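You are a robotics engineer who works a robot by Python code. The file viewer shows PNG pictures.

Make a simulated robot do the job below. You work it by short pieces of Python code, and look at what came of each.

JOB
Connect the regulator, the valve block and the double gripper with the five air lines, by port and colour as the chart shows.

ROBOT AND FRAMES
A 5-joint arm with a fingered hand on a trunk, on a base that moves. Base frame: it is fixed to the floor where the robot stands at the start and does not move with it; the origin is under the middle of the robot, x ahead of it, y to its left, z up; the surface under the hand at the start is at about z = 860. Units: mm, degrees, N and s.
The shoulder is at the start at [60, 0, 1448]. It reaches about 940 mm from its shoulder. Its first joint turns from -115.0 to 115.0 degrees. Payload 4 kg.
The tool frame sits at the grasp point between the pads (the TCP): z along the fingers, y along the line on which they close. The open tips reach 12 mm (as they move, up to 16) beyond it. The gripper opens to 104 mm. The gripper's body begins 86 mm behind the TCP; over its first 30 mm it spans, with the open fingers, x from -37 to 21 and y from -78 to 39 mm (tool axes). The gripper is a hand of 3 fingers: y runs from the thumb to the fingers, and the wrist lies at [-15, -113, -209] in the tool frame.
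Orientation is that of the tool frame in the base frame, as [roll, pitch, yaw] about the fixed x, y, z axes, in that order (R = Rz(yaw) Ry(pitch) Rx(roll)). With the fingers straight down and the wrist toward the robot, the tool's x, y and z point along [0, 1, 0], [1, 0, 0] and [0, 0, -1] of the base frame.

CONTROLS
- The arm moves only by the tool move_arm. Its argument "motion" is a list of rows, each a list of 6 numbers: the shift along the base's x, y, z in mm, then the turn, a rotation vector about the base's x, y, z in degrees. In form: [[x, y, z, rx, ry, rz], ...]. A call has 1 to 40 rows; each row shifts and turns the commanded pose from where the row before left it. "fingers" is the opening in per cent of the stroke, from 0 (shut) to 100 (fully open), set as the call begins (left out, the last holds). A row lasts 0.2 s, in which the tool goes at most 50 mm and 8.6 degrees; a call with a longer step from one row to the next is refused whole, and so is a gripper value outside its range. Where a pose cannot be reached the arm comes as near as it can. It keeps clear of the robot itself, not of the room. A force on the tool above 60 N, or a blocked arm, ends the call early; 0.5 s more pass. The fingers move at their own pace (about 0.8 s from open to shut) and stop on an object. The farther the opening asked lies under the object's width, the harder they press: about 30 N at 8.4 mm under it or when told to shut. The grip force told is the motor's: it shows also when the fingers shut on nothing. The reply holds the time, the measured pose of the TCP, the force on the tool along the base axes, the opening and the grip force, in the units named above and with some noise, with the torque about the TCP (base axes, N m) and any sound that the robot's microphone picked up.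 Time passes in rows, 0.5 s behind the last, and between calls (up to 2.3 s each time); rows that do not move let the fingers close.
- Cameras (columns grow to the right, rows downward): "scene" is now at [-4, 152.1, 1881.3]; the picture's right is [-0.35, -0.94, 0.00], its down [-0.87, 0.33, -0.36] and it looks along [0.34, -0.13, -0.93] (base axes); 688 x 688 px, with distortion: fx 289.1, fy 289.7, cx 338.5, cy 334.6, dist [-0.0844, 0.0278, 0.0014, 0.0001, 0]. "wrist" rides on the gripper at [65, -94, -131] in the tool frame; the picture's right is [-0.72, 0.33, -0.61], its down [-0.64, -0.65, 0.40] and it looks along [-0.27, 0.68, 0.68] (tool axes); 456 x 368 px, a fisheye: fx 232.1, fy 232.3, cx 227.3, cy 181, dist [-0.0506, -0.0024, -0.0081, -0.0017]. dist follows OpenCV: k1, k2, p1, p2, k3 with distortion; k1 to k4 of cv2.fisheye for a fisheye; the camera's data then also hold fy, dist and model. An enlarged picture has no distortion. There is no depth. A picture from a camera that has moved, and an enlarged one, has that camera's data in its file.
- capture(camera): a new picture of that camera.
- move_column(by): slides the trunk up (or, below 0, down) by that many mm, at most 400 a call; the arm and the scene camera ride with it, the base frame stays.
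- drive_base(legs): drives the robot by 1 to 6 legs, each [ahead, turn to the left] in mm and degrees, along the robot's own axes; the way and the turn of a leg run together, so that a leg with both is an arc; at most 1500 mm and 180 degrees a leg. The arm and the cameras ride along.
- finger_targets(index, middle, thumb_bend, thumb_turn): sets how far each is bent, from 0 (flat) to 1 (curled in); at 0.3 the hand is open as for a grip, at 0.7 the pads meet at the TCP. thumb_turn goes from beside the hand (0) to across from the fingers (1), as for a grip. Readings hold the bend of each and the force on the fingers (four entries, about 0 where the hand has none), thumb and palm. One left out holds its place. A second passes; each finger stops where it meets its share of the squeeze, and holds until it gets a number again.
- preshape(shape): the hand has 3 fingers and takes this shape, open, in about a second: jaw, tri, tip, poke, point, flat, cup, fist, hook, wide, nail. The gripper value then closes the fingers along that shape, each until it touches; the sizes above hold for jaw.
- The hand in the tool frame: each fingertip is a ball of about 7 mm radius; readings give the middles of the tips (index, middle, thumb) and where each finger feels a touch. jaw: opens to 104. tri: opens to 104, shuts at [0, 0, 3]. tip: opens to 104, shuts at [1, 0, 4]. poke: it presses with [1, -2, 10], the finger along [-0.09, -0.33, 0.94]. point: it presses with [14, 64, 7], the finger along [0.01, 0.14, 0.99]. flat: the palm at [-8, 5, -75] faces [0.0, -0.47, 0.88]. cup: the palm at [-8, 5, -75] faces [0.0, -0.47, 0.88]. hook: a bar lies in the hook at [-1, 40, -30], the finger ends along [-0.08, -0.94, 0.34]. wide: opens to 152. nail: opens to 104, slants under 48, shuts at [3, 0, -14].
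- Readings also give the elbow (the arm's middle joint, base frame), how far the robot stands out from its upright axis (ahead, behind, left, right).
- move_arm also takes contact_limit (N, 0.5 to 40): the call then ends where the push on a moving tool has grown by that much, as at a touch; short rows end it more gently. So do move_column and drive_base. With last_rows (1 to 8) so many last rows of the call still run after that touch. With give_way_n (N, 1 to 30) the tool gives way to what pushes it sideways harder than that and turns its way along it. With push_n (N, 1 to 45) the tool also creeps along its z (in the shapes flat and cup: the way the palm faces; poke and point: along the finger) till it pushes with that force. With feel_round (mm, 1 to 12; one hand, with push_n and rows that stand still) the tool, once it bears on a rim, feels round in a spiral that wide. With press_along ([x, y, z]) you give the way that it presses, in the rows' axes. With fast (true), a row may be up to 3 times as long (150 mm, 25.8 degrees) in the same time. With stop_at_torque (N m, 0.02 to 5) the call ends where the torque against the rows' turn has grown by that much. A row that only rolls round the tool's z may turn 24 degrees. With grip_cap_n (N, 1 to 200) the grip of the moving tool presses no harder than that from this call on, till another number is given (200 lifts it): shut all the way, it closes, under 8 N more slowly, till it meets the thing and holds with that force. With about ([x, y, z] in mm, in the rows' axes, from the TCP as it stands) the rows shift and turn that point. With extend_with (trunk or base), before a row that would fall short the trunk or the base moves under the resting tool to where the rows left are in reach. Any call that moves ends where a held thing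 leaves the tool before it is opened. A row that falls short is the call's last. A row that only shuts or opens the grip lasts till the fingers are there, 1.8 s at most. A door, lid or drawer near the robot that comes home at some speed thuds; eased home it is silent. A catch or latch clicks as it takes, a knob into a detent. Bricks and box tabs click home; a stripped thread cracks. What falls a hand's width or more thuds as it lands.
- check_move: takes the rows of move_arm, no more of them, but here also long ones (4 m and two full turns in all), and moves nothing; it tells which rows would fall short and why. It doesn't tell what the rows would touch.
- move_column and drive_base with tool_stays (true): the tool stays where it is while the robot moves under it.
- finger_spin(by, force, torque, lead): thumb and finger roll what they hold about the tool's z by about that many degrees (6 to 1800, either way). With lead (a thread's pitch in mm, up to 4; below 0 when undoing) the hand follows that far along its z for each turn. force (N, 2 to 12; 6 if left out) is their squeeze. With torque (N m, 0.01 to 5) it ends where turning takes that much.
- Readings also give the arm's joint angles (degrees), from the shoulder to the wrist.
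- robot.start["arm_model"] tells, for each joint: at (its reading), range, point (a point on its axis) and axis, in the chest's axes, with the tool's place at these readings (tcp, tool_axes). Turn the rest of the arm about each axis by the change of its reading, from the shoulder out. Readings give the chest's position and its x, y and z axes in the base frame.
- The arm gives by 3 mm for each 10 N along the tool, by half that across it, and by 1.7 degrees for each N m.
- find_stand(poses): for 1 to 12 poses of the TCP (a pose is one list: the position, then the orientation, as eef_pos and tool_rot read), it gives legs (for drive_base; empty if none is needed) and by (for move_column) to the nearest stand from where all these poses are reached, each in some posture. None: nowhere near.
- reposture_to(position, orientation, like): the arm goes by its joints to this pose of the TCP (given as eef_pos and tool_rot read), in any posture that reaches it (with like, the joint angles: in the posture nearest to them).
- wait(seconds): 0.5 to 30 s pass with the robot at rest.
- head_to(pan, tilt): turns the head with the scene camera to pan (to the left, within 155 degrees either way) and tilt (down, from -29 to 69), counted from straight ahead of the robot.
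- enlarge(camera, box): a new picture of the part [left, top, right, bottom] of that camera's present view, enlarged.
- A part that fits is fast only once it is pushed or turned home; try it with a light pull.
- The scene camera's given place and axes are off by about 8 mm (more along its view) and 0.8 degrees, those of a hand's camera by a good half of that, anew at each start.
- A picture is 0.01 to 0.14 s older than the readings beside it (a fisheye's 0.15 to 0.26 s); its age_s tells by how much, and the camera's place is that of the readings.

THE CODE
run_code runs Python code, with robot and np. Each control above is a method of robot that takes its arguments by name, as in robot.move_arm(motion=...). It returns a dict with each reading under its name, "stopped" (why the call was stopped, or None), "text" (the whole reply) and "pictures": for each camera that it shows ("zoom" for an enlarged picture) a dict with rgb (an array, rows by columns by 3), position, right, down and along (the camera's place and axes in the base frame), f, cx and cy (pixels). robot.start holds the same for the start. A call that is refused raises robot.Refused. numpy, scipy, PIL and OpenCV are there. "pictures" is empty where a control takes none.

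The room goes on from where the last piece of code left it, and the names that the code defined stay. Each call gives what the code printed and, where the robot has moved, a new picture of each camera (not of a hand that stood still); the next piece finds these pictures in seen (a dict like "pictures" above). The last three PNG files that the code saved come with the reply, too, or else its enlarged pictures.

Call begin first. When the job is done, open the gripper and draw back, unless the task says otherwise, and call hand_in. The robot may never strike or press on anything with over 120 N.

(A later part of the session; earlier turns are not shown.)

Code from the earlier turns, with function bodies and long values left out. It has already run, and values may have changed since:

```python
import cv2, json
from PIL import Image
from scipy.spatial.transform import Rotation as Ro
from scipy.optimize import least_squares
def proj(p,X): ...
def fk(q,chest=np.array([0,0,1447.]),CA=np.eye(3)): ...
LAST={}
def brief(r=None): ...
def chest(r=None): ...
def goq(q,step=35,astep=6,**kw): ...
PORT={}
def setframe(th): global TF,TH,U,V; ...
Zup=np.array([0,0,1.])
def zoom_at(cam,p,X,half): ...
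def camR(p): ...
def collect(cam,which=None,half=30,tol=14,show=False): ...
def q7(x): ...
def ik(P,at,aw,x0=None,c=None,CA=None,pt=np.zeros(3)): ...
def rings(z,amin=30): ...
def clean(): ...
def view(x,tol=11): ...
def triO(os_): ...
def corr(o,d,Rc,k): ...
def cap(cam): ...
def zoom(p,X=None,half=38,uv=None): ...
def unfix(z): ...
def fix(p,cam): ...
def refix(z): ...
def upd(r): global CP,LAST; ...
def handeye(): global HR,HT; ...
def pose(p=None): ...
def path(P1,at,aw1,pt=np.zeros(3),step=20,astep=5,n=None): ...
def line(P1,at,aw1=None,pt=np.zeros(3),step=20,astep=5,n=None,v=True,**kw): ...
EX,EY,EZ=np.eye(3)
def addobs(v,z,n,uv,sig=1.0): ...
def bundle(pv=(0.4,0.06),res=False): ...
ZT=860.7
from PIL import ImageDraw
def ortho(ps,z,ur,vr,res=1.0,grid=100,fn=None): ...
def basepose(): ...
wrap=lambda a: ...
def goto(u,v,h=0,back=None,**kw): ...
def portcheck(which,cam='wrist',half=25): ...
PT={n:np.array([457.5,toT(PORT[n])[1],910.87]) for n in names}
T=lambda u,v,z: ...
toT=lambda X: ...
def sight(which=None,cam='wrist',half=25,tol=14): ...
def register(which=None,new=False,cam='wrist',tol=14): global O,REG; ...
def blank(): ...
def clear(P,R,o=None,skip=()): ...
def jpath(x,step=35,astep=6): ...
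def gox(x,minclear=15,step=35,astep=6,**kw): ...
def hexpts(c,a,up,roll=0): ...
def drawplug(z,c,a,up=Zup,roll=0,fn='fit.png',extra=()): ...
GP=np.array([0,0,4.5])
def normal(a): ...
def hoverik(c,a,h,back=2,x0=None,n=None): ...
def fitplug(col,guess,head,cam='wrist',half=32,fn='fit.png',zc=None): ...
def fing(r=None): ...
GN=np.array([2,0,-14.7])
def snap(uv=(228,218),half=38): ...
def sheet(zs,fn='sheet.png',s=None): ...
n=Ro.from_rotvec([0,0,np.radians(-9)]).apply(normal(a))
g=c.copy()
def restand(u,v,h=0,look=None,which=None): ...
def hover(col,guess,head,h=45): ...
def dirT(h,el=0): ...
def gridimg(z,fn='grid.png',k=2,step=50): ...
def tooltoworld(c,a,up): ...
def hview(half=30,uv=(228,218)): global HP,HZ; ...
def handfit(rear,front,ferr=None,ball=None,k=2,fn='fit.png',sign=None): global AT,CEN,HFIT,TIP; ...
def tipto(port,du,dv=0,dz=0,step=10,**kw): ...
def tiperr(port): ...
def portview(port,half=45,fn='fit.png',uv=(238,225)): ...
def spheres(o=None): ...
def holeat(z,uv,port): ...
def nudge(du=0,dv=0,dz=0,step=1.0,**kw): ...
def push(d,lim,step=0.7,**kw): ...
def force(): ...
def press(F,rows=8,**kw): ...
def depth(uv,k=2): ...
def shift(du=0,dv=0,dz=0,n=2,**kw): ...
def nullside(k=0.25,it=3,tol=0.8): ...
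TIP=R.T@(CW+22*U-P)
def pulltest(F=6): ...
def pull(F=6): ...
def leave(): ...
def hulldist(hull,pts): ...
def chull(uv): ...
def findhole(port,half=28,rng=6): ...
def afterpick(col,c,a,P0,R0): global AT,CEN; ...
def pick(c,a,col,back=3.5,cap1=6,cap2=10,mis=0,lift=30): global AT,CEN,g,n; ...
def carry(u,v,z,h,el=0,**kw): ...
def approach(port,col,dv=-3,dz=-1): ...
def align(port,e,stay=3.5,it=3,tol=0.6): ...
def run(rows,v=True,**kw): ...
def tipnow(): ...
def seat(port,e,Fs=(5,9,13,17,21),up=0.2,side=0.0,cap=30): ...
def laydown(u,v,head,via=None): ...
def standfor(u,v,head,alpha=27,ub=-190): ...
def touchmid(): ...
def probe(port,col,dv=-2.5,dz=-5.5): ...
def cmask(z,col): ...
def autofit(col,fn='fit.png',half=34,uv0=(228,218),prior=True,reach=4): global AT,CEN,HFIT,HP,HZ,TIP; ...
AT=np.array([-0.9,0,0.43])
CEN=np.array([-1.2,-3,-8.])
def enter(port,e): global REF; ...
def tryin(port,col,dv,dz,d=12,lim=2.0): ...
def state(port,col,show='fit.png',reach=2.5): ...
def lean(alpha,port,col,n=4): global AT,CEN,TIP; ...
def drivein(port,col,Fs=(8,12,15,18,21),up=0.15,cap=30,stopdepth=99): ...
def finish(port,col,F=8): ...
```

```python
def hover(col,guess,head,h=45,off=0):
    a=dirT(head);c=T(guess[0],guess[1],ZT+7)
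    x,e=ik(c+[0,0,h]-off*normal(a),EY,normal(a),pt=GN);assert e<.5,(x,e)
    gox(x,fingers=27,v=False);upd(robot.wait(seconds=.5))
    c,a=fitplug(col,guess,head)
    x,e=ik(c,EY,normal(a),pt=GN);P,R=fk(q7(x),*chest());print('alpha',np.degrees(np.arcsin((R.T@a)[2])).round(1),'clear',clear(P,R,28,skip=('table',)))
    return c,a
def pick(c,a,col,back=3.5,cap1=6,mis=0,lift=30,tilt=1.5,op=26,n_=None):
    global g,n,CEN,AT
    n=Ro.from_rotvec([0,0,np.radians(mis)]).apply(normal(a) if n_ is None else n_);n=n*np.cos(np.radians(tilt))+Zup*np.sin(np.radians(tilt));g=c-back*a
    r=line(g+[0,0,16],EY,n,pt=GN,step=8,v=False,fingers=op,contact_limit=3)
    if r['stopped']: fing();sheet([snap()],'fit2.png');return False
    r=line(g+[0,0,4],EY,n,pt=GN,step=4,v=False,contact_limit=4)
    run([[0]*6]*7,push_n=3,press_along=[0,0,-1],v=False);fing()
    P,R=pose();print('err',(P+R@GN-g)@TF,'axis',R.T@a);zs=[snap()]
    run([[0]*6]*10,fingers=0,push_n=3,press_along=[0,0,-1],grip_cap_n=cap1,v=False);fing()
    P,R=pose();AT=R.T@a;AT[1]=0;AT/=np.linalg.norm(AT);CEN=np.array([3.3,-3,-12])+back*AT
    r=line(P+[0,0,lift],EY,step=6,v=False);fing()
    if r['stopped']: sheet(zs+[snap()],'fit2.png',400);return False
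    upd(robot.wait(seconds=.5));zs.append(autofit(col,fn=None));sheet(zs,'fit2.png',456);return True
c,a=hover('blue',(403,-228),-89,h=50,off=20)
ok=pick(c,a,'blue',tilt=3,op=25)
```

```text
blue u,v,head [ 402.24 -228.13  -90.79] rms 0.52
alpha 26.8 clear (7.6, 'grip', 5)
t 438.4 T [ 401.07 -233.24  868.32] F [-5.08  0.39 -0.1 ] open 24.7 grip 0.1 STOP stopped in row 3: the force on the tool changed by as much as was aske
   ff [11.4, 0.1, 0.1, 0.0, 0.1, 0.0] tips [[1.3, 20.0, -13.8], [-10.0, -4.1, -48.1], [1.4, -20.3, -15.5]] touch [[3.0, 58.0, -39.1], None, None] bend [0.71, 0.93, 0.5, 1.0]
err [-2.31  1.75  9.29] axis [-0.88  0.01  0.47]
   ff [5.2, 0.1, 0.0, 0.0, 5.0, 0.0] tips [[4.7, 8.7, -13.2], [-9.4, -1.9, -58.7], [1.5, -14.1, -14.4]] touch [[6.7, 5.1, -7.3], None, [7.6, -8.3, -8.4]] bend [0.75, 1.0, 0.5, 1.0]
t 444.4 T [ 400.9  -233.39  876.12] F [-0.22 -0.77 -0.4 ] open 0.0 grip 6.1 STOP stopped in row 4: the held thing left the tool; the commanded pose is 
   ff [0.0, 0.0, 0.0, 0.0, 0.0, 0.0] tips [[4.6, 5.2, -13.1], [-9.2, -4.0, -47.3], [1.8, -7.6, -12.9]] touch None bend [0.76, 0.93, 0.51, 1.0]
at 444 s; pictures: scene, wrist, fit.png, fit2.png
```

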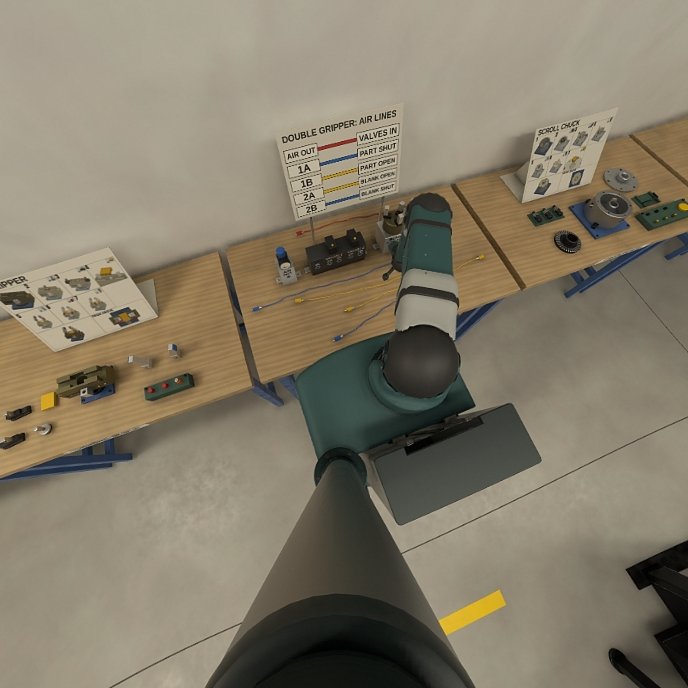

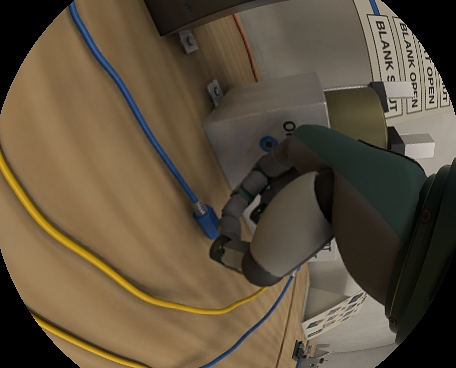

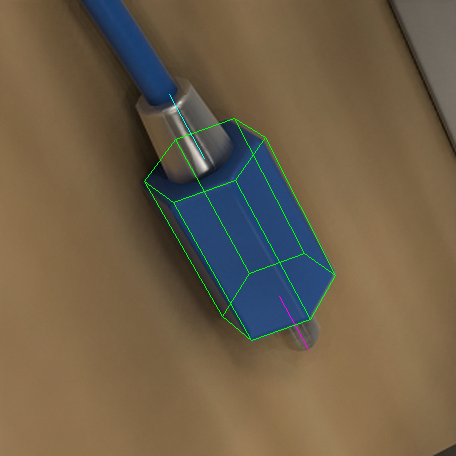

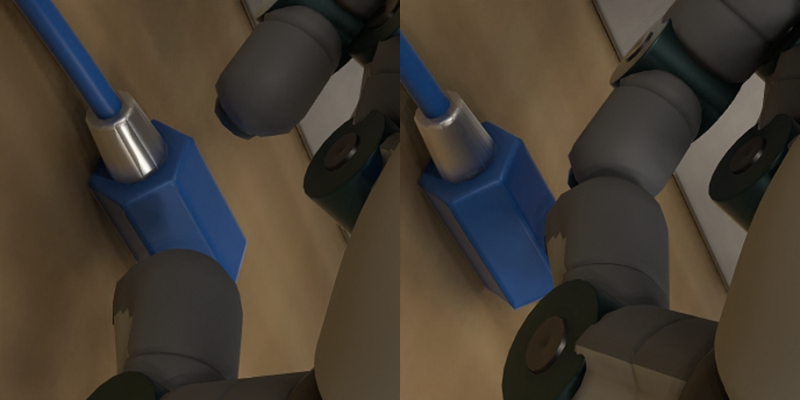

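```python
def spheres(o=None):
    h=(LAST['opening'] if o is None else o)/2
    return np.array([(3,h+5,-14,7.5),(-9,-3,-55,7),(2,-h-9,-15,9),(5,24+h,-24,8),(-14,8,-38,8),(6,39+.8*h,-42,9),(-17,28,-42,9),(14,28,-80,10),(-18,28,-80,10),(0,-28-h,-20,11),(0,-35-.5*h,-48,16),(-5,-45,-80,22),(-8,-20,-101,29),(-8,10,-101,29),(-8,-50,-101,29),(-15,-62,-141,35),(-15,-85,-172,38),(-15,-113,-209,42),(65,-94,-131,25)],float)
n=normal(a)
r=line(c-35*n+[0,0,65],EY,n,pt=GN,step=10,v=False)
r=upd(robot.preshape(shape='tip'));r=run([[0]*6]*5,fingers=26,v=False)
c,a=fitplug('blue',(401,-228),-90);n=normal(a)
r=line(c+[0,0,16],EY,n,pt=GP,step=8,contact_limit=3)
r=line(c+[0,0,3],EY,n,pt=GP,step=4,contact_limit=3);fing()
r=run([[0]*6]*6,push_n=2,press_along=[0,0,-1],v=False);fing()
r=run([[0]*6]*10,fingers=0,grip_cap_n=4,v=False);fing()
P,R=pose()
r=line(P+R@GP-22*U+[0,0,1.5],EY,n,pt=GP,step=4);fing()
r=run([[0]*6]*4,fingers=26,v=False)
P,R=pose();r=line(P+R@GP+[0,0,45],EY,None,pt=GP,step=10,v=False)
r=line(P+R@GP-20*U+[0,0,62],EY,None,pt=GP,step=10,v=False)
r=upd(robot.preshape(shape='nail'));r=run([[0]*6]*5,fingers=26,v=False)
c,a=fitplug('blue',(381,-228),-90)
```

```text
blue u,v,head [ 399.11 -228.2   -91.48] rms 0.58
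t 452.0 T [ 399.83 -226.72  888.42] F [ 0.2  -0.78 -1.  ] open 27.8 grip 0.1 
t 453.2 T [ 399.36 -226.68  875.94] F [ 0.48 -0.13  0.1 ] open 27.8 grip 0.1 
   ff [0.0, 0.0, 0.0, 0.0, 0.0, 0.0] tips [[0.2, 21.2, 4.5], [-9.1, -2.8, -47.4], [-0.2, -21.6, 3.1]] touch None bend [0.59, 0.93, 0.59, 1.0]
   ff [1.0, 0.0, 0.0, 0.0, 1.4, 0.0] tips [[-0.2, 20.8, 4.1], [-9.1, -2.8, -47.4], [-0.2, -21.6, 3.1]] touch [[2.8, 21.4, 11.6], None, [3.8, -25.1, 12.1]] bend [0.59, 0.93, 0.59, 1.0]
   ff [6.2, 0.0, 0.0, 0.0, 4.3, 0.0] tips [[0.4, 10.6, 4.5], [-9.1, -3.1, -55.3], [0.1, -13.8, 3.2]] touch [[2.2, 7.9, 8.4], None, [0.8, -9.5, 5.9]] bend [0.65, 0.98, 0.66, 1.0]
t 458.4 T [ 378.45 -227.32  873.63] F [1.56 0.39 2.3 ] open 8.6 grip 3.9 
   ff [5.6, 0.1, 0.0, 0.0, 4.3, 0.0] tips [[0.4, 10.6, 4.5], [-9.1, -3.1, -55.3], [0.1, -13.8, 3.2]] touch [[0.7, 6.7, 7.3], None, [0.7, -8.0, 4.8]] bend [0.65, 0.98, 0.65, 1.0]
blue u,v,head [ 375.85 -228.82  -94.81] rms 0.49
at 466 s; pictures: scene, wrist, fit.png
```

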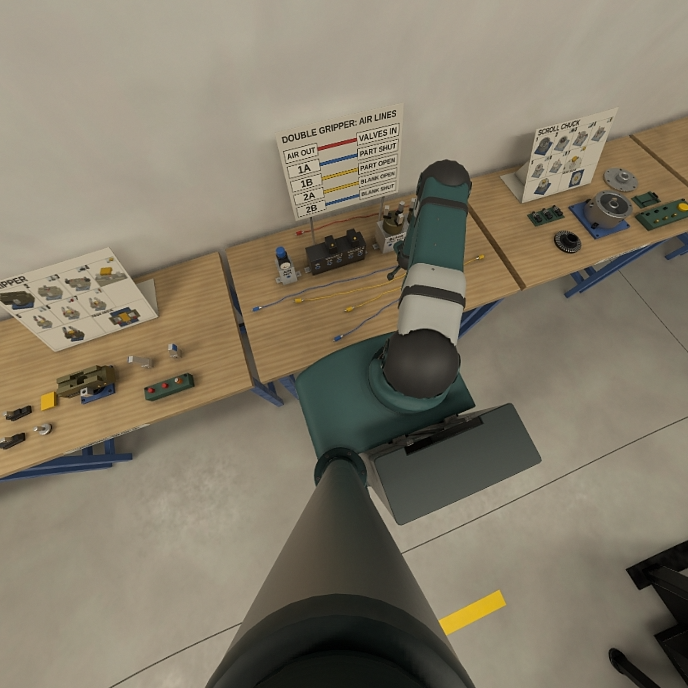

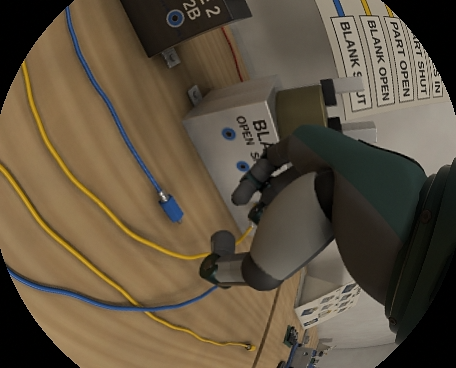

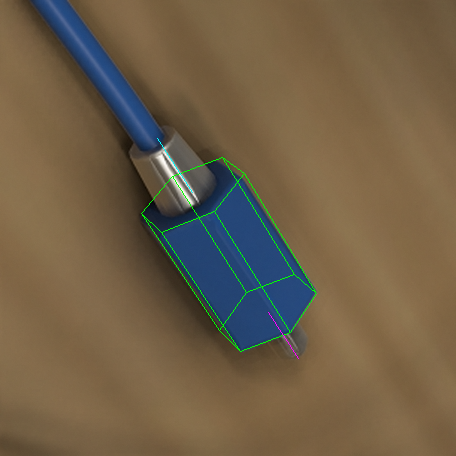

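```python
ok=pick(c,a,'blue',mis=3,tilt=1)
```

```text
ff [0.3, 0.1, 0.0, 0.0, 2.0, 0.0] tips [[1.5, 21.0, -13.5], [-9.8, -4.5, -46.6], [1.7, -21.4, -15.4]] touch [None, None, [7.5, -16.9, -7.0]] bend [0.71, 0.93, 0.5, 1.0]
err [ 0.13 -1.   -0.07] axis [-0.89 -0.05  0.46]
   ff [10.1, 0.0, 0.0, 0.0, 11.1, 0.0] tips [[3.0, 9.3, -13.6], [-7.6, -4.0, -56.1], [2.1, -15.3, -14.3]] touch [[4.4, 4.8, -11.8], None, [2.6, -11.0, -12.0]] bend [0.75, 0.99, 0.5, 1.0]
   ff [4.6, 0.0, 0.0, 0.0, 4.5, 0.1] tips [[3.0, 9.3, -13.6], [-8.1, -3.6, -53.9], [2.5, -16.4, -14.7]] touch [[4.6, 3.7, -11.5], None, [2.6, -11.5, -10.6]] bend [0.75, 0.98, 0.5, 1.0]
fit centre [ 0.42 -3.49 -9.79] axis [-0.91 -0.05  0.41] alpha 24.3 cost 4.8 168 world [-0.09 -1.    0.05] pinch behind front 14.8
at 476 s; pictures: scene, wrist, fit2.png
```

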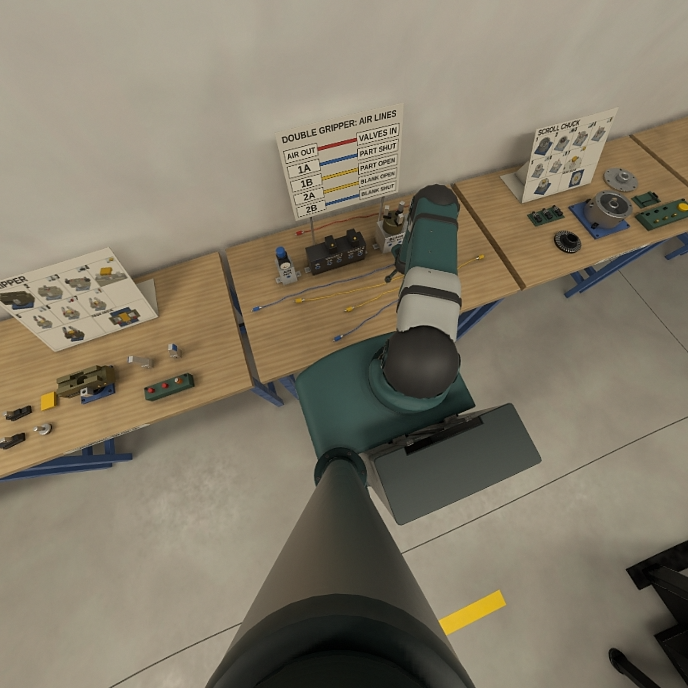

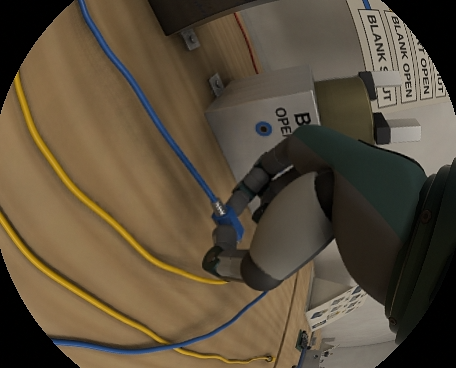

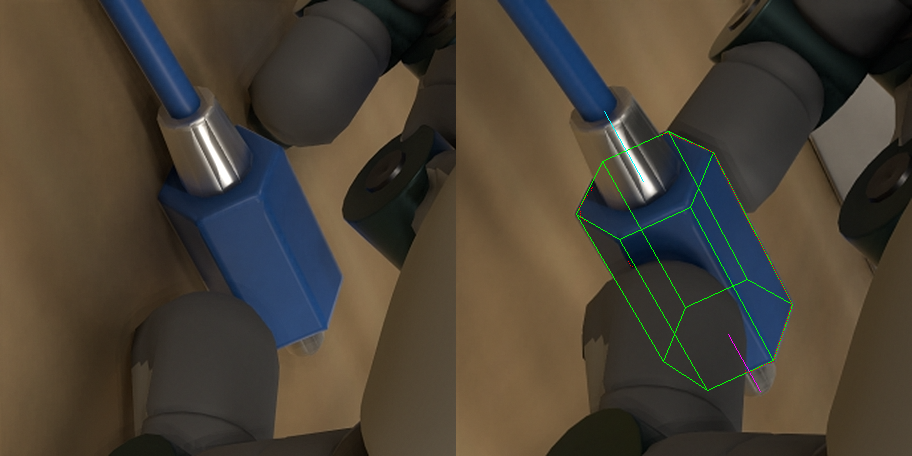

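```python
def autofit(col,fn='fit.png',half=34,uv0=None,prior=True,reach=4,port=None):
    global AT,TIP,CEN,HFIT,HZ,HP
    HP=P,R=pose();W_=cap('wrist');HZ=z=zoom(W_,P+R@CEN,half=half) if uv0 is None else zoom(W_,uv=uv0,half=half);tm=touchmid() if prior else None
    sc_=z['f']/((P+R@CEN-z['position'])@z['along']);m=cmask(z,col).astype(np.uint8)
    reg=np.zeros(m.shape,np.uint8);cv2.fillConvexPoly(reg,chull(proj(z,P+hexpts(CEN,AT,EZ)@R.T)).astype(np.int32),1)
    m=cv2.morphologyEx(m,cv2.MORPH_OPEN,np.ones((3,3),np.uint8))&cv2.dilate(reg,cv2.getStructuringElement(cv2.MORPH_ELLIPSE,(int(2*reach*sc_)|1,)*2))
    ex=np.zeros(m.shape,np.uint8)
    if port and col=='blue':
        an=np.linspace(0,2*np.pi,36);cv2.fillConvexPoly(ex,chull(proj(z,PORT[port]+10.5*(np.cos(an)[:,None]*V+np.sin(an)[:,None]*Zup))).astype(np.int32),1)
        m[(ex>0)&(cv2.erode(reg,np.ones((9,9),np.uint8))==0)]=0;ex=cv2.dilate(ex,np.ones((5,5),np.uint8))
    nl,lab,st,ce=cv2.connectedComponentsWithStats(m);j=1+np.argmax(np.bincount(lab[reg>0],minlength=nl)[1:])
    cs,_=cv2.findContours((lab==j).astype(np.uint8),cv2.RETR_EXTERNAL,cv2.CHAIN_APPROX_NONE);pts=max(cs,key=len)[:,0,:].astype(float)
    hl=chull(pts);pts=pts[(hulldist(hl,pts)>-1.6)&(ex[pts[:,1].astype(int),pts[:,0].astype(int)]==0)][::2]
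    A0=AT.copy();C0=CEN.copy();e1=np.cross(A0,EZ);e1/=np.linalg.norm(e1);e2=np.cross(A0,e1)
    def mk(x):
        a=A0+x[3]*e1+x[4]*e2;a=a/np.linalg.norm(a);s=e1-(e1@a)*a;s/=np.linalg.norm(s);return x[:3],a,np.cos(x[5])*s+np.sin(x[5])*np.cross(a,s)
    def f(x):
        c,a,up=mk(x);d=hulldist(chull(proj(z,P+hexpts(c,a,up)@R.T)),pts)+0.8
        d=np.where(d>0,d,-np.sqrt(4*np.log1p(d*d/4)))
        pr=np.cross(tm-c,a)/0.8 if tm is not None else np.zeros(3)
        return np.r_[d/4,pr,x[3:5]/0.15,(c-C0)/3]
    s=min((least_squares(f,np.r_[C0+dz*EZ,0,0,np.radians(r0)],x_scale=[1,1,1,.05,.05,.1]) for r0 in (0,15,30,45) for dz in (-1.5,1.5)),key=lambda s:s.cost)
    c,a,up=mk(s.x);AT=a;CEN=c;TIP=c+22*a;HFIT=(c,a,up)
    print('fit c',c,'a',a,'alpha',np.degrees(np.arcsin(a[2])).round(1),'cost',round(s.cost,1),len(pts),'world',(R@a)@TF,'pinch',None if tm is None else round(12+(c-tm)@a,1))
    I=drawplug(z,P+R@c,R@a,R@up,fn=None);d=ImageDraw.Draw(I)
    for q in pts: d.point(tuple(q),fill=(255,0,0))
    if fn: I.save(fn)
    return I
def state(port,col,show='fit.png',reach=2.5):
    I=autofit(col,fn=None,reach=reach,port=port);P,R=pose();a=R@AT;t=P+R@TIP
    e,I2,b=findhole(port,rng=6);X=PORT[port]+b[1]*V+b[2]*Zup
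    o=cap('wrist')['position'];d=(X-o)/np.linalg.norm(X-o);s=np.linalg.lstsq(np.array([d,-a]).T,t-o,rcond=None)[0]
    print('DEPTH',round(-s[1],1),'miss',(o+s[0]*d-t-s[1]*a)@TF,'axis',a@TF,'tip u - face',round((t-PORT[port])@U,1))
    if show: sheet([zoom(cap('wrist'),t,half=20),I2,I],show,400)
    return -s[1],a@TF
def aim(port,col,dv=1.0,dz=-0.5):
    x,e=ik(PORT[port]+9*U,AT,U,pt=TIP);P,R=fk(q7(x),*chest());print('seated q',x,round(e,2),'clear',clear(P,R,10),'y axis',R[:,1]@TF)
    tipto(port,-22,dv,dz,v=False,contact_limit=3);upd(robot.wait(seconds=.5));autofit(col,fn=None,port=port)
    tipto(port,-4,dv,dz,step=4,v=False,contact_limit=2);upd(robot.wait(seconds=.5));autofit(col,fn=None,port=port,reach=2.5)
    e,I,b=findhole(port,rng=5)
    # the hole's height is known; a height error is half taken as a depth error
    shift(0,e[1],e[2]-0.5*b[2],n=2,v=False)
    r=push(12,2.0,step=0.7,v=False);force();return state(port,col)
carry(368,-225,925,-60);carry(385,-246,918,0)
d,ax=aim('BS','blue')
```

```text
seated q [  28.29   92.66   54.33   12.95 -137.74] 0.0 clear (2.8, 'grip', 6) y axis [-0.05  0.64 -0.77]
fit c [ 0.95 -3.6  -9.2 ] a [-0.92 -0.05  0.38] alpha 22.1 cost 1.9 177 world [1.   0.03 0.03] pinch 14.3
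fit c [ 0.78 -3.36 -8.76] a [-0.93 -0.06  0.36] alpha 21.1 cost 1.5 158 world [1.   0.01 0.01] pinch 14.5
hole-model [ 0.2 -1.1] score 26.5 hole-tip [ 6.18 -1.17 -0.89]
t 490.9 T [ 441.31 -252.08  902.47] F [-0.34 -0.11 -0.3 ] open 7.9 grip 3.9 STOP stopped in row 17: the force on the tool changed by as much as was ask
F(u,v,z) [-0.55 -0.21 -0.24] ff [4.6, 0.1, 0.0, 0.0, 4.4, 0.0]
fit c [ 1.   -3.42 -8.59] a [-0.93 -0.04  0.38] alpha 22.1 cost 1.7 135 world [ 1.    0.01 -0.02] pinch 13.0
hole-model [ 2.1 -1.3] score 32.6 hole-tip [-1.57  0.7   0.07]
DEPTH 1.5 miss [-0.01  0.72 -0.02] axis [ 1.    0.01 -0.02] tip u - face 1.6
at 492 s; pictures: scene, wrist, fit.png
```

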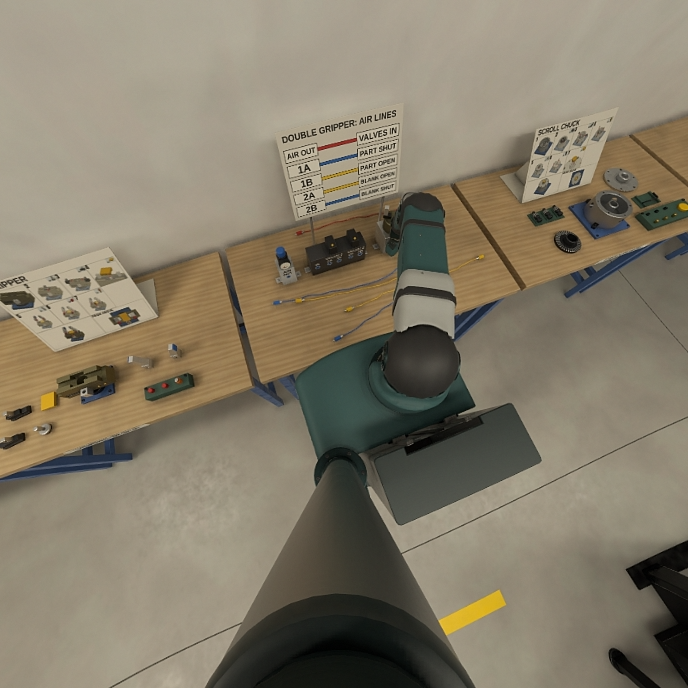

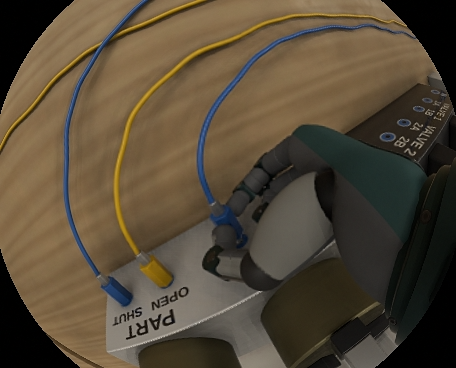

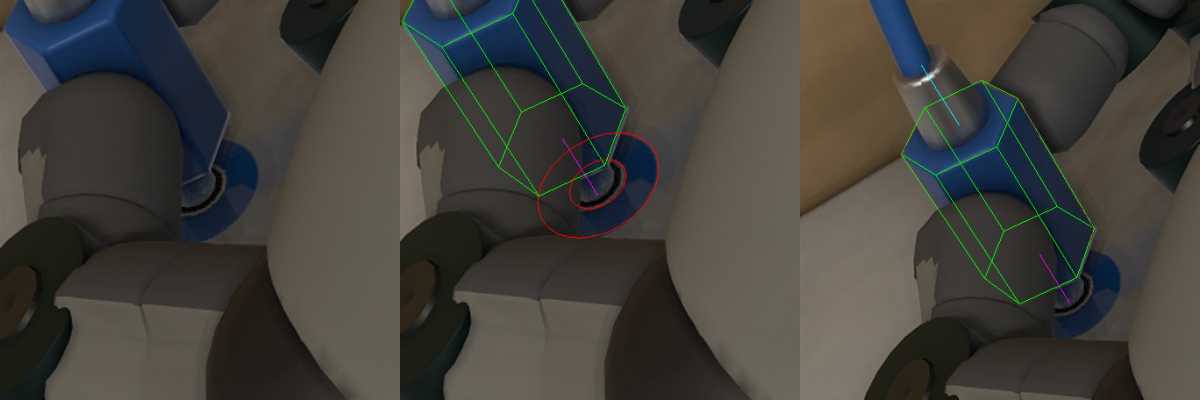

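```python
def drivein(port,col,Fs=(4,8,12,15,18,21),up=0.15,cap=30):
    d_=U+up*Zup;d_/=np.linalg.norm(d_);dl=0
    for F in Fs:
        r=run([[0]*6]*6,push_n=F,press_along=d_.tolist(),grip_cap_n=min(cap,2.2*F+6),v=False)
        f=np.array(r['mean force'])@TF;print('== F',F,'f',f,'ff',r['finger forces'][:5])
        if 'snap' in r['text']: print('SNAP');return True
        d,ax=state(port,col)
        if r['finger forces'][1]>7 or r['stopped']: return False
        if np.hypot(ax[1],ax[2])>0.17 or (F>=8 and d<2): print('off axis');return False
        r=shift(0,np.clip(10*ax[1]+.2*f[1],-1,1),np.clip(10*(ax[2]-.02)+.2*f[2],-1,1),n=1,v=False)
        if 'snap' in r['text']: print('SNAP');return True
    return False
import io,contextlib
def quiet(fn,*a,keep=('==','DEPTH','SNAP','pull','off','t ','ff','F(u'),**k):
    s=io.StringIO()
    try:
        with contextlib.redirect_stdout(s): out=fn(*a,**k)
    finally: print('\n'.join(l for l in s.getvalue().split('\n') if l.startswith(keep)))
    return out
done=quiet(drivein,'BS','blue')
if done: quiet(finish,'BS','blue')
```

```text
== F 4 f [-2.18 -1.24  0.01] ff [14.2, 0.0, 0.0, 0.1, 18.2]
DEPTH 2.7 miss [-0.04  0.7  -0.04] axis [ 1.    0.06 -0.07] tip u - face 2.4
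== F 8 f [-5.55 -2.01 -1.97] ff [23.3, 0.0, 0.1, 0.1, 23.1]
DEPTH 2.8 miss [-0.01  0.47 -0.01] axis [ 1.    0.02 -0.03] tip u - face 3.9
== F 12 f [-10.64  -1.88  -2.41] ff [31.4, 0.0, 0.0, 0.0, 29.9]
DEPTH 4.3 miss [-0.    0.36 -0.01] axis [1.   0.01 0.07] tip u - face 4.6
== F 15 f [-13.38  -2.41  -2.87] ff [32.3, 0.0, 0.0, 0.1, 32.7]
DEPTH 4.2 miss [-0.    0.26 -0.01] axis [1.   0.01 0.06] tip u - face 5.9
== F 18 f [-15.85  -0.96  -3.57] ff [33.7, 0.0, 0.0, 0.0, 28.6]
DEPTH 4.8 miss [ 0.    0.12 -0.  ] axis [ 1.   -0.01  0.04] tip u - face 6.8
== F 21 f [-18.48   1.98  -2.28] ff [33.6, 1.2, 0.0, 0.0, 29.6]
DEPTH 4.5 miss [ 0.    0.08 -0.  ] axis [ 1.   -0.01  0.02] tip u - face 6.3
at 503 s; pictures: scene, wrist, fit.png
```

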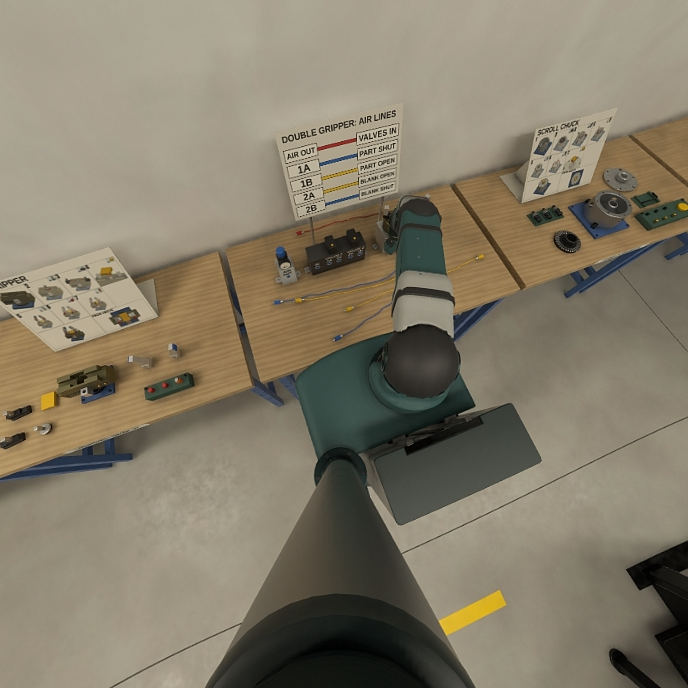

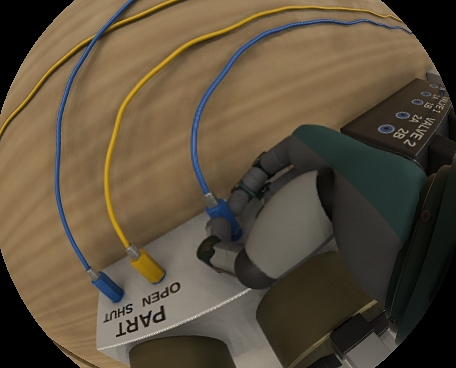

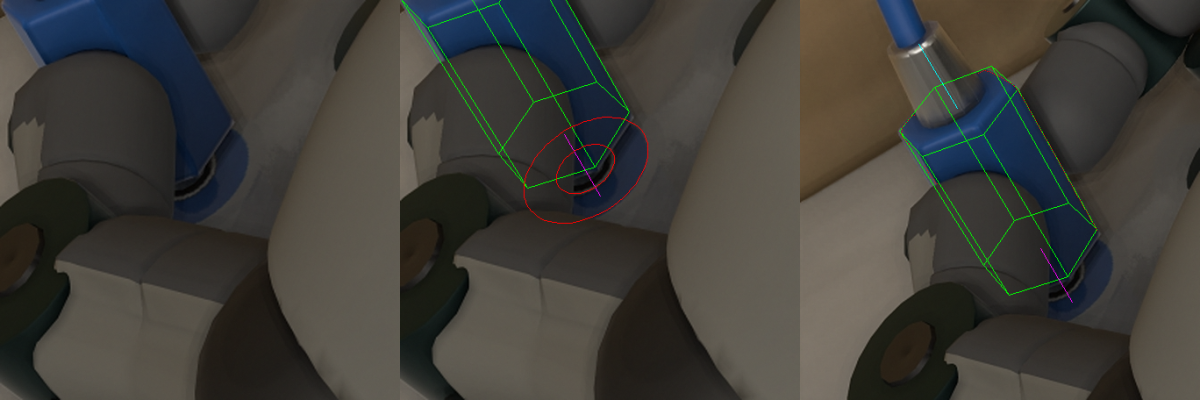

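```python
def rock(port,col,F=19,amp=1.5):
    print('torque',LAST['ft_torque'])
    for dv,dz in ((0,amp),(0,-2*amp),(0,amp),(amp,0),(-2*amp,0),(amp,0)):
        P,R=pose();rows,xs=path(P+R@TIP+dv*V+dz*Zup,AT,None,TIP,n=2)
        r=run(list(rows)+[[0]*6]*2,push_n=F,press_along=U.tolist(),v=False)
        print('==',dv,dz,'f',np.array(r['contact_force'])@TF,'tip',tipnow(),r['finger forces'][:5])
        if 'snap' in r['text']: print('SNAP');return True
    state(port,col);return False
done=quiet(rock,'BS','blue',keep=('==','DEPTH','SNAP','t ','torque'))
```

```text
torque [-0.02, -0.08, 0.1]
== 0 1.5 f [-18.81   0.7   -4.6 ] tip [ 463.94 -248.8   907.07] [34.3, 1.2, 0.1, 0.0, 29.2]
== 0 -3.0 f [-19.29   0.11   2.7 ] tip [ 464.8  -248.8   906.65] [32.5, 1.8, 0.0, 0.0, 32.3]
== 0 1.5 f [-18.79  -0.34   0.6 ] tip [ 464.81 -248.74  906.7 ] [32.6, 1.9, 0.1, 0.0, 31.8]
== 1.5 0 f [-18.27  -1.84  -3.4 ] tip [ 465.41 -248.21  906.63] [32.5, 2.4, 0.0, 0.0, 31.6]
== -3.0 0 f [-19.59   2.37  -1.3 ] tip [ 464.23 -248.92  907.44] [33.8, 2.3, 0.0, 0.0, 30.2]
== 1.5 0 f [-19.4    1.18  -0.6 ] tip [ 464.27 -248.85  907.36] [32.9, 3.0, 0.0, 0.0, 31.5]
DEPTH 4.4 miss [ 0.    0.06 -0.  ] axis [ 1.   -0.02  0.03] tip u - face 4.9
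at 509 s; pictures: scene, wrist, fit.png
```

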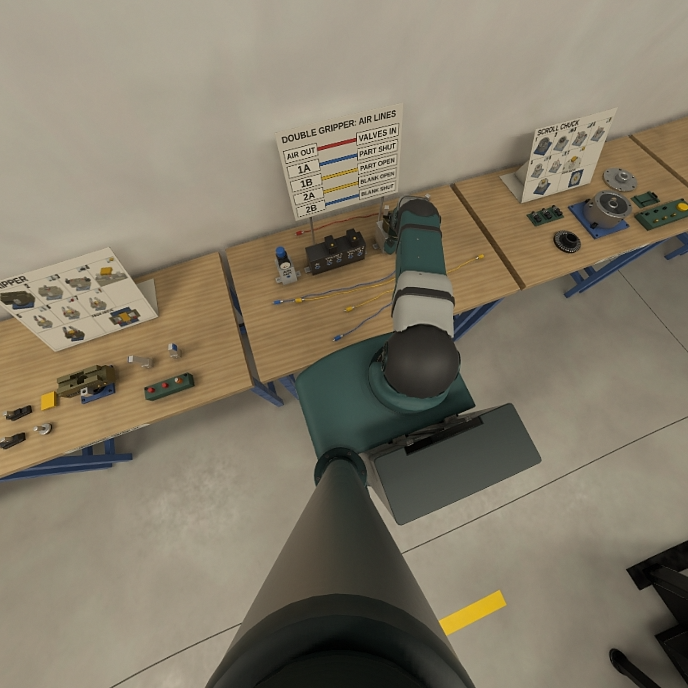

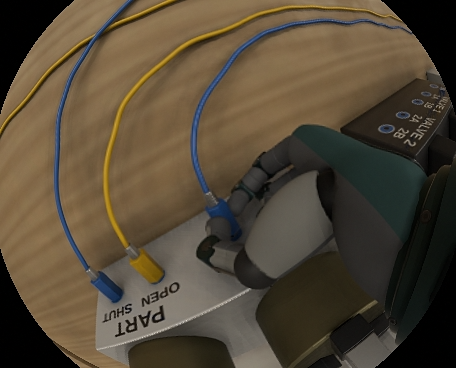

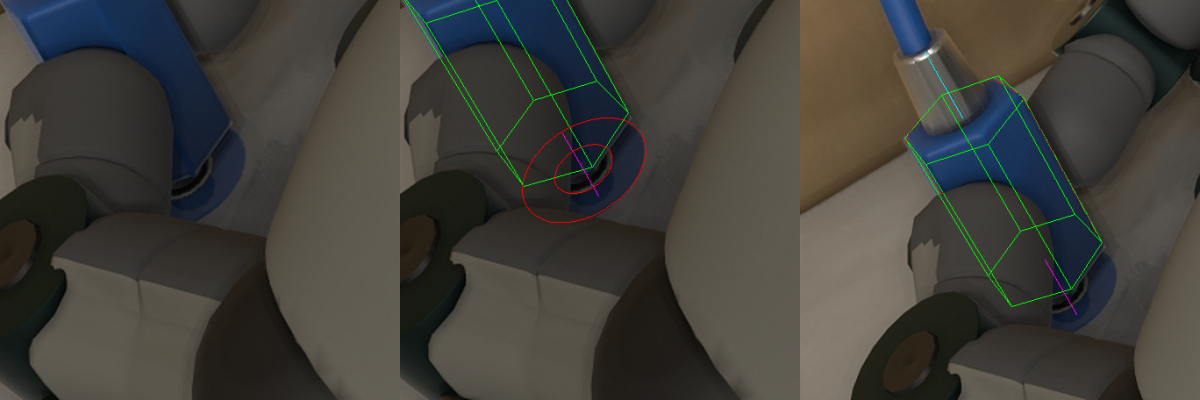

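```python
r=run([[0]*6]*10,push_n=3,press_along=(U+.15*Zup).tolist());nullside(k=0.3,it=3,tol=1.0)
z=hview(30,(229,221))
S=cap('scene');Image.fromarray(zoom(S,PORT['BS']-15*U,half=14)['rgb']).save('fit2.png')
```

```text
t 510.8 T [ 450.76 -252.64  900.82] F [-1.92  4.28 -1.8 ] open 3.8 grip 29.8 
F(u,v,z) [-2.44  4.15 -1.8 ] ff [33.9, 0.4, 0.1, 0.1, 31.1, 0.0]
F(u,v,z) [-3.57  2.27  0.32] ff [33.1, 0.3, 0.1, 0.0, 32.5, 0.1]
F(u,v,z) [-3.83  1.93  0.4 ] ff [33.0, 0.2, 0.1, 0.1, 32.5, 0.0]
at 515 s; pictures: scene, wrist, grid.png, fit2.png
```

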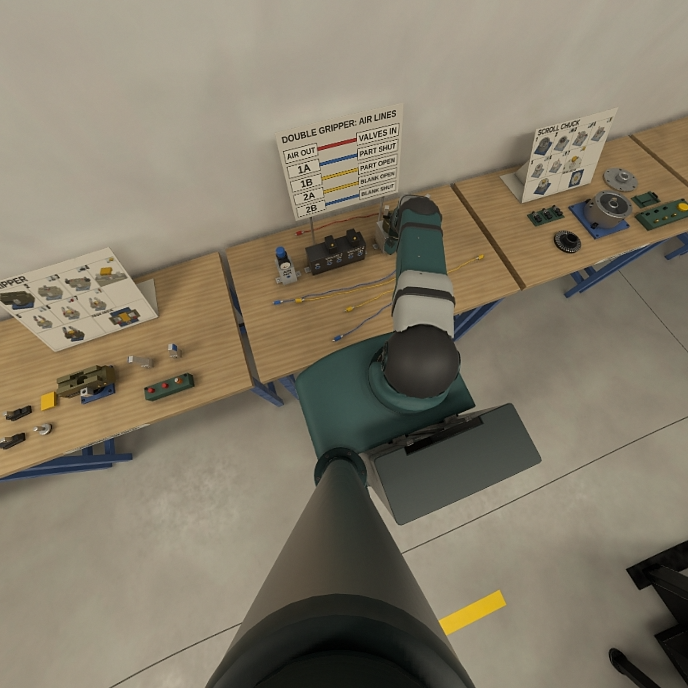

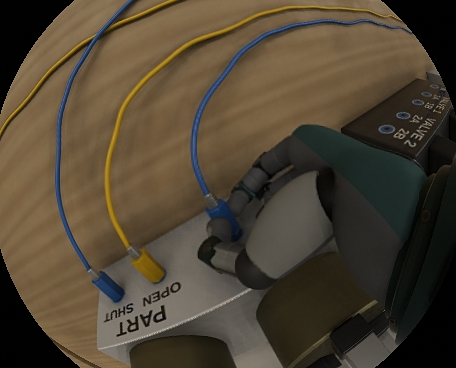

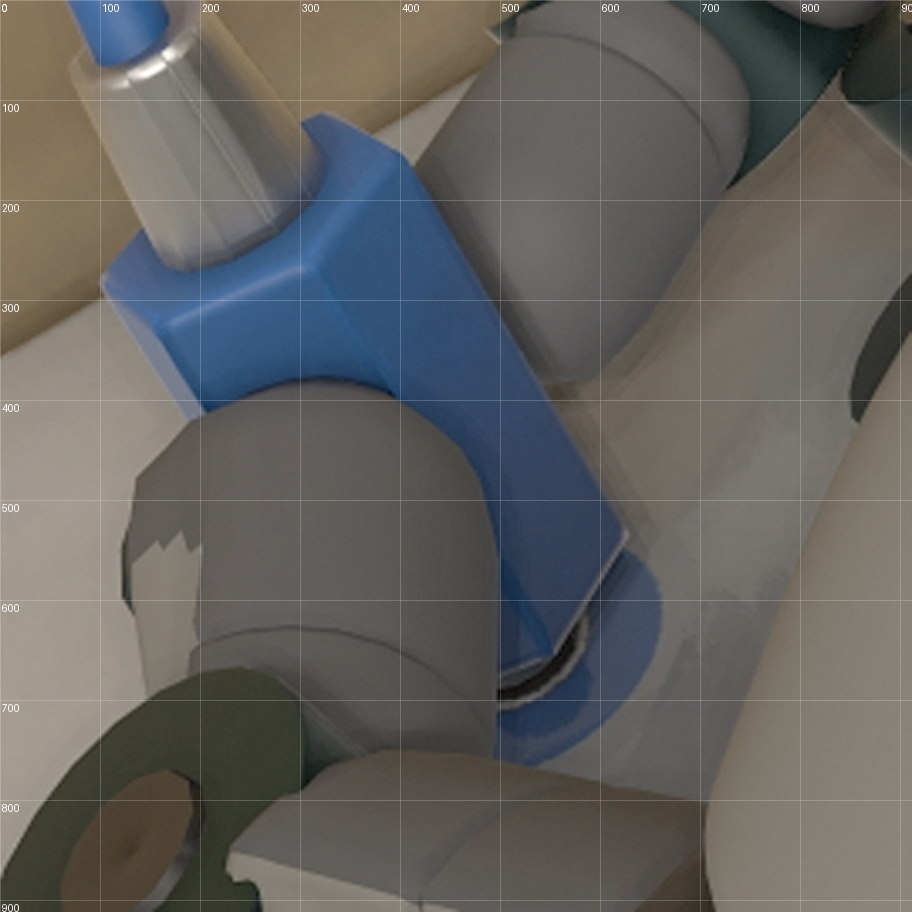

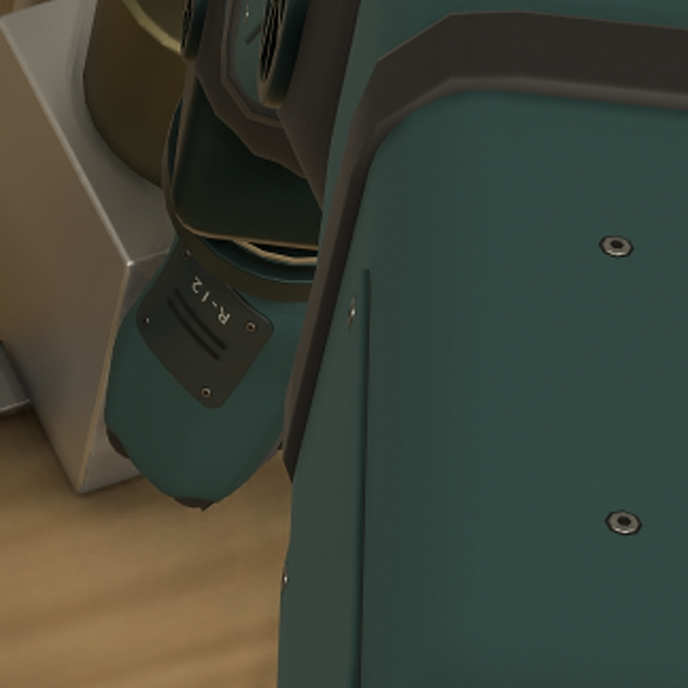

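```python
handfit({0:(100,282),1:(163,330),2:(315,263),3:(408,157),4:(323,113)},{2:(552,657),3:(630,536)},ferr=(132,35),fn=None)
depth((530,655))
r=run([[0]*6]*5,fingers=24);upd(robot.wait(seconds=.5))
d,ax=state('BS','blue',reach=4)
```

```text
centre [  6.56  -3.81 -10.69] axis [-0.95 -0.14  0.29] tip [-14.27  -6.93  -4.33] res [-1.   1.  -2.1  0.5  0.7 -0.3 -3.7 -3.1  3.8 -0.1  1.1 -0.9 -2.   0.   3.4  2.5 -2.9 -0.1  0.2] sd [0.32 0.49 0.62] [0.6  0.63]
world axis [0.99 0.01 0.12] tip T [ 462.85 -249.7   911.57]
stem depth 5.9 miss [-0.    0.6  -0.01] hole T [ 457.03 -249.14  910.84]
t 517.2 T [ 451.05 -251.13  900.34] F [-2.62 -0.82  0.3 ] open 24.9 grip 0.0 
fit c [ 5.91 -3.67 -9.66] a [-0.93 -0.04  0.38] alpha 22.1 cost 5.4 137 world [ 1.    0.01 -0.01] pinch None
hole-model [ 1.3 -0. ] score 16.4 hole-tip [-7.16 -0.04  3.47]
DEPTH 4.2 miss [ 0.   -0.06  0.  ] axis [ 1.    0.01 -0.01] tip u - face 7.2
at 518 s; pictures: scene, wrist, fit.png
```

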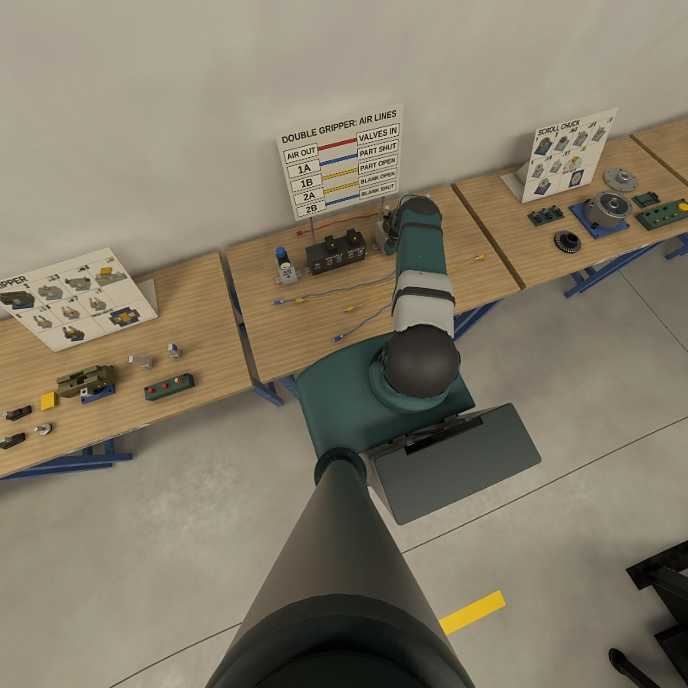

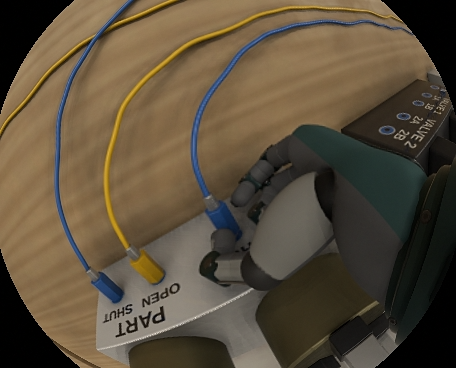

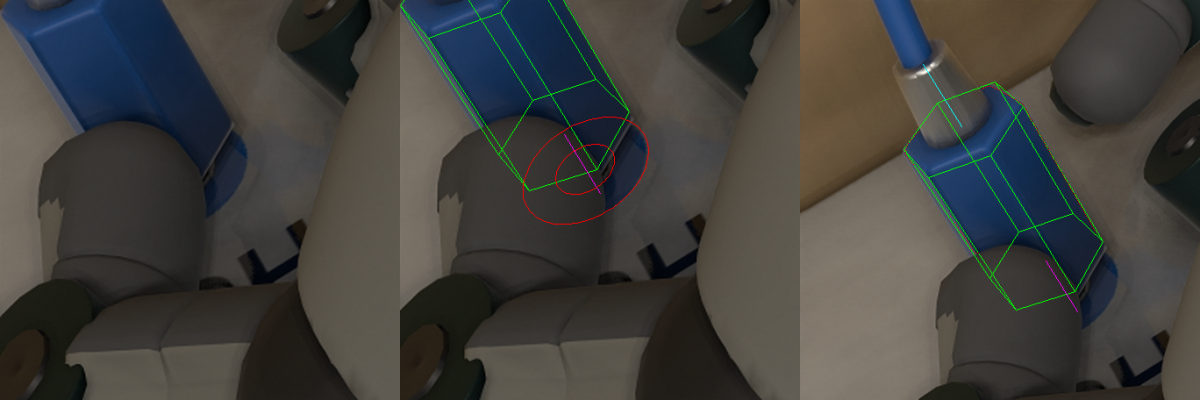

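```python
def autofit(col,fn='fit.png',half=34,uv0=None,prior=True,reach=4,port=None):
    global AT,TIP,CEN,HFIT,HZ,HP,MASK
    HP=P,R=pose();W_=cap('wrist');HZ=z=zoom(W_,P+R@CEN,half=half) if uv0 is None else zoom(W_,uv=uv0,half=half);tm=touchmid() if prior else None
    sc_=z['f']/((P+R@CEN-z['position'])@z['along']);m=cmask(z,col).astype(np.uint8)
    reg=np.zeros(m.shape,np.uint8);cv2.fillConvexPoly(reg,chull(proj(z,P+hexpts(CEN,AT,EZ)@R.T)).astype(np.int32),1)
    ex=np.zeros(m.shape,np.uint8)
    if port and col=='blue':
        an=np.linspace(0,2*np.pi,36);cv2.fillConvexPoly(ex,chull(proj(z,PORT[port]+12*(np.cos(an)[:,None]*V+np.sin(an)[:,None]*Zup))).astype(np.int32),1)
        Rr=cv2.GaussianBlur(z['rgb'][...,0].astype(np.float32),(0,0),0.7)
        ridge=Rr-cv2.morphologyEx(Rr,cv2.MORPH_OPEN,cv2.getStructuringElement(cv2.MORPH_ELLIPSE,(9,9)))
        m[(ex>0)&(ridge>7)]=0
    m=cv2.morphologyEx(m,cv2.MORPH_OPEN,np.ones((5,5) if ex.any() else (3,3),np.uint8))&cv2.dilate(reg,cv2.getStructuringElement(cv2.MORPH_ELLIPSE,(int(2*reach*sc_)|1,)*2))
    nl,lab,st,ce=cv2.connectedComponentsWithStats(m,connectivity=4);j=1+np.argmax(np.bincount(lab[reg>0],minlength=nl)[1:])
    mm=(lab==j).astype(np.uint8)
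    if ex.any(): mm|=cv2.dilate(mm,np.ones((3,3),np.uint8))&ex
    MASK=mm
    cs,_=cv2.findContours(mm,cv2.RETR_EXTERNAL,cv2.CHAIN_APPROX_NONE);pts=max(cs,key=len)[:,0,:].astype(float)
    hl=chull(pts);pts=pts[(hulldist(hl,pts)>-1.8)][::2]
    A0=AT.copy();C0=CEN.copy();e1=np.cross(A0,EZ);e1/=np.linalg.norm(e1);e2=np.cross(A0,e1)
    def mk(x):
        a=A0+x[3]*e1+x[4]*e2;a=a/np.linalg.norm(a);s=e1-(e1@a)*a;s/=np.linalg.norm(s);return x[:3],a,np.cos(x[5])*s+np.sin(x[5])*np.cross(a,s)
    def f(x):
        c,a,up=mk(x);d=hulldist(chull(proj(z,P+hexpts(c,a,up)@R.T)),pts)+0.8
        d=np.where(d>0,d,-np.sqrt(4*np.log1p(d*d/4)))
        pr=np.cross(tm-c,a)/0.8 if tm is not None else np.zeros(3)
        return np.r_[d/4,pr,x[3:5]/0.2,(c-C0)/3]
    s=min((least_squares(f,np.r_[C0+dz*EZ,0,0,np.radians(r0)],x_scale=[1,1,1,.05,.05,.1]) for r0 in (0,15,30,45) for dz in (-1.5,1.5)),key=lambda s:s.cost)
    c,a,up=mk(s.x);AT=a;CEN=c;TIP=c+22*a;HFIT=(c,a,up)
    print('fit c',c,'a',a,'alpha',np.degrees(np.arcsin(a[2])).round(1),'cost',round(s.cost,1),len(pts),'world',(R@a)@TF,'pinch',None if tm is None else round(12+(c-tm)@a,1))
    I=drawplug(z,P+R@c,R@a,R@up,fn=None);d=ImageDraw.Draw(I)
    for q in pts: d.point(tuple(q),fill=(255,0,0))
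    if fn: I.save(fn)
    return I
r=shift(-6,0,0,n=2,v=False);upd(robot.wait(seconds=.5));CEN=CEN+6*AT
d,ax=state('BS','blue',reach=4);Image.fromarray(MASK*255).save('fit2.png')
```

```text
fit c [ 2.66 -4.28 -8.26] a [-0.94 -0.07  0.35] alpha 20.2 cost 5.9 166 world [1.   0.01 0.03] pinch None
hole-model [ 1.1 -1.6] score 16.5 hole-tip [-5.2  -0.02 -0.32]
DEPTH 5.3 miss [-0.    0.04 -0.  ] axis [1.   0.01 0.03] tip u - face 5.2
at 519 s; pictures: scene, wrist, fit.png, fit2.png
```

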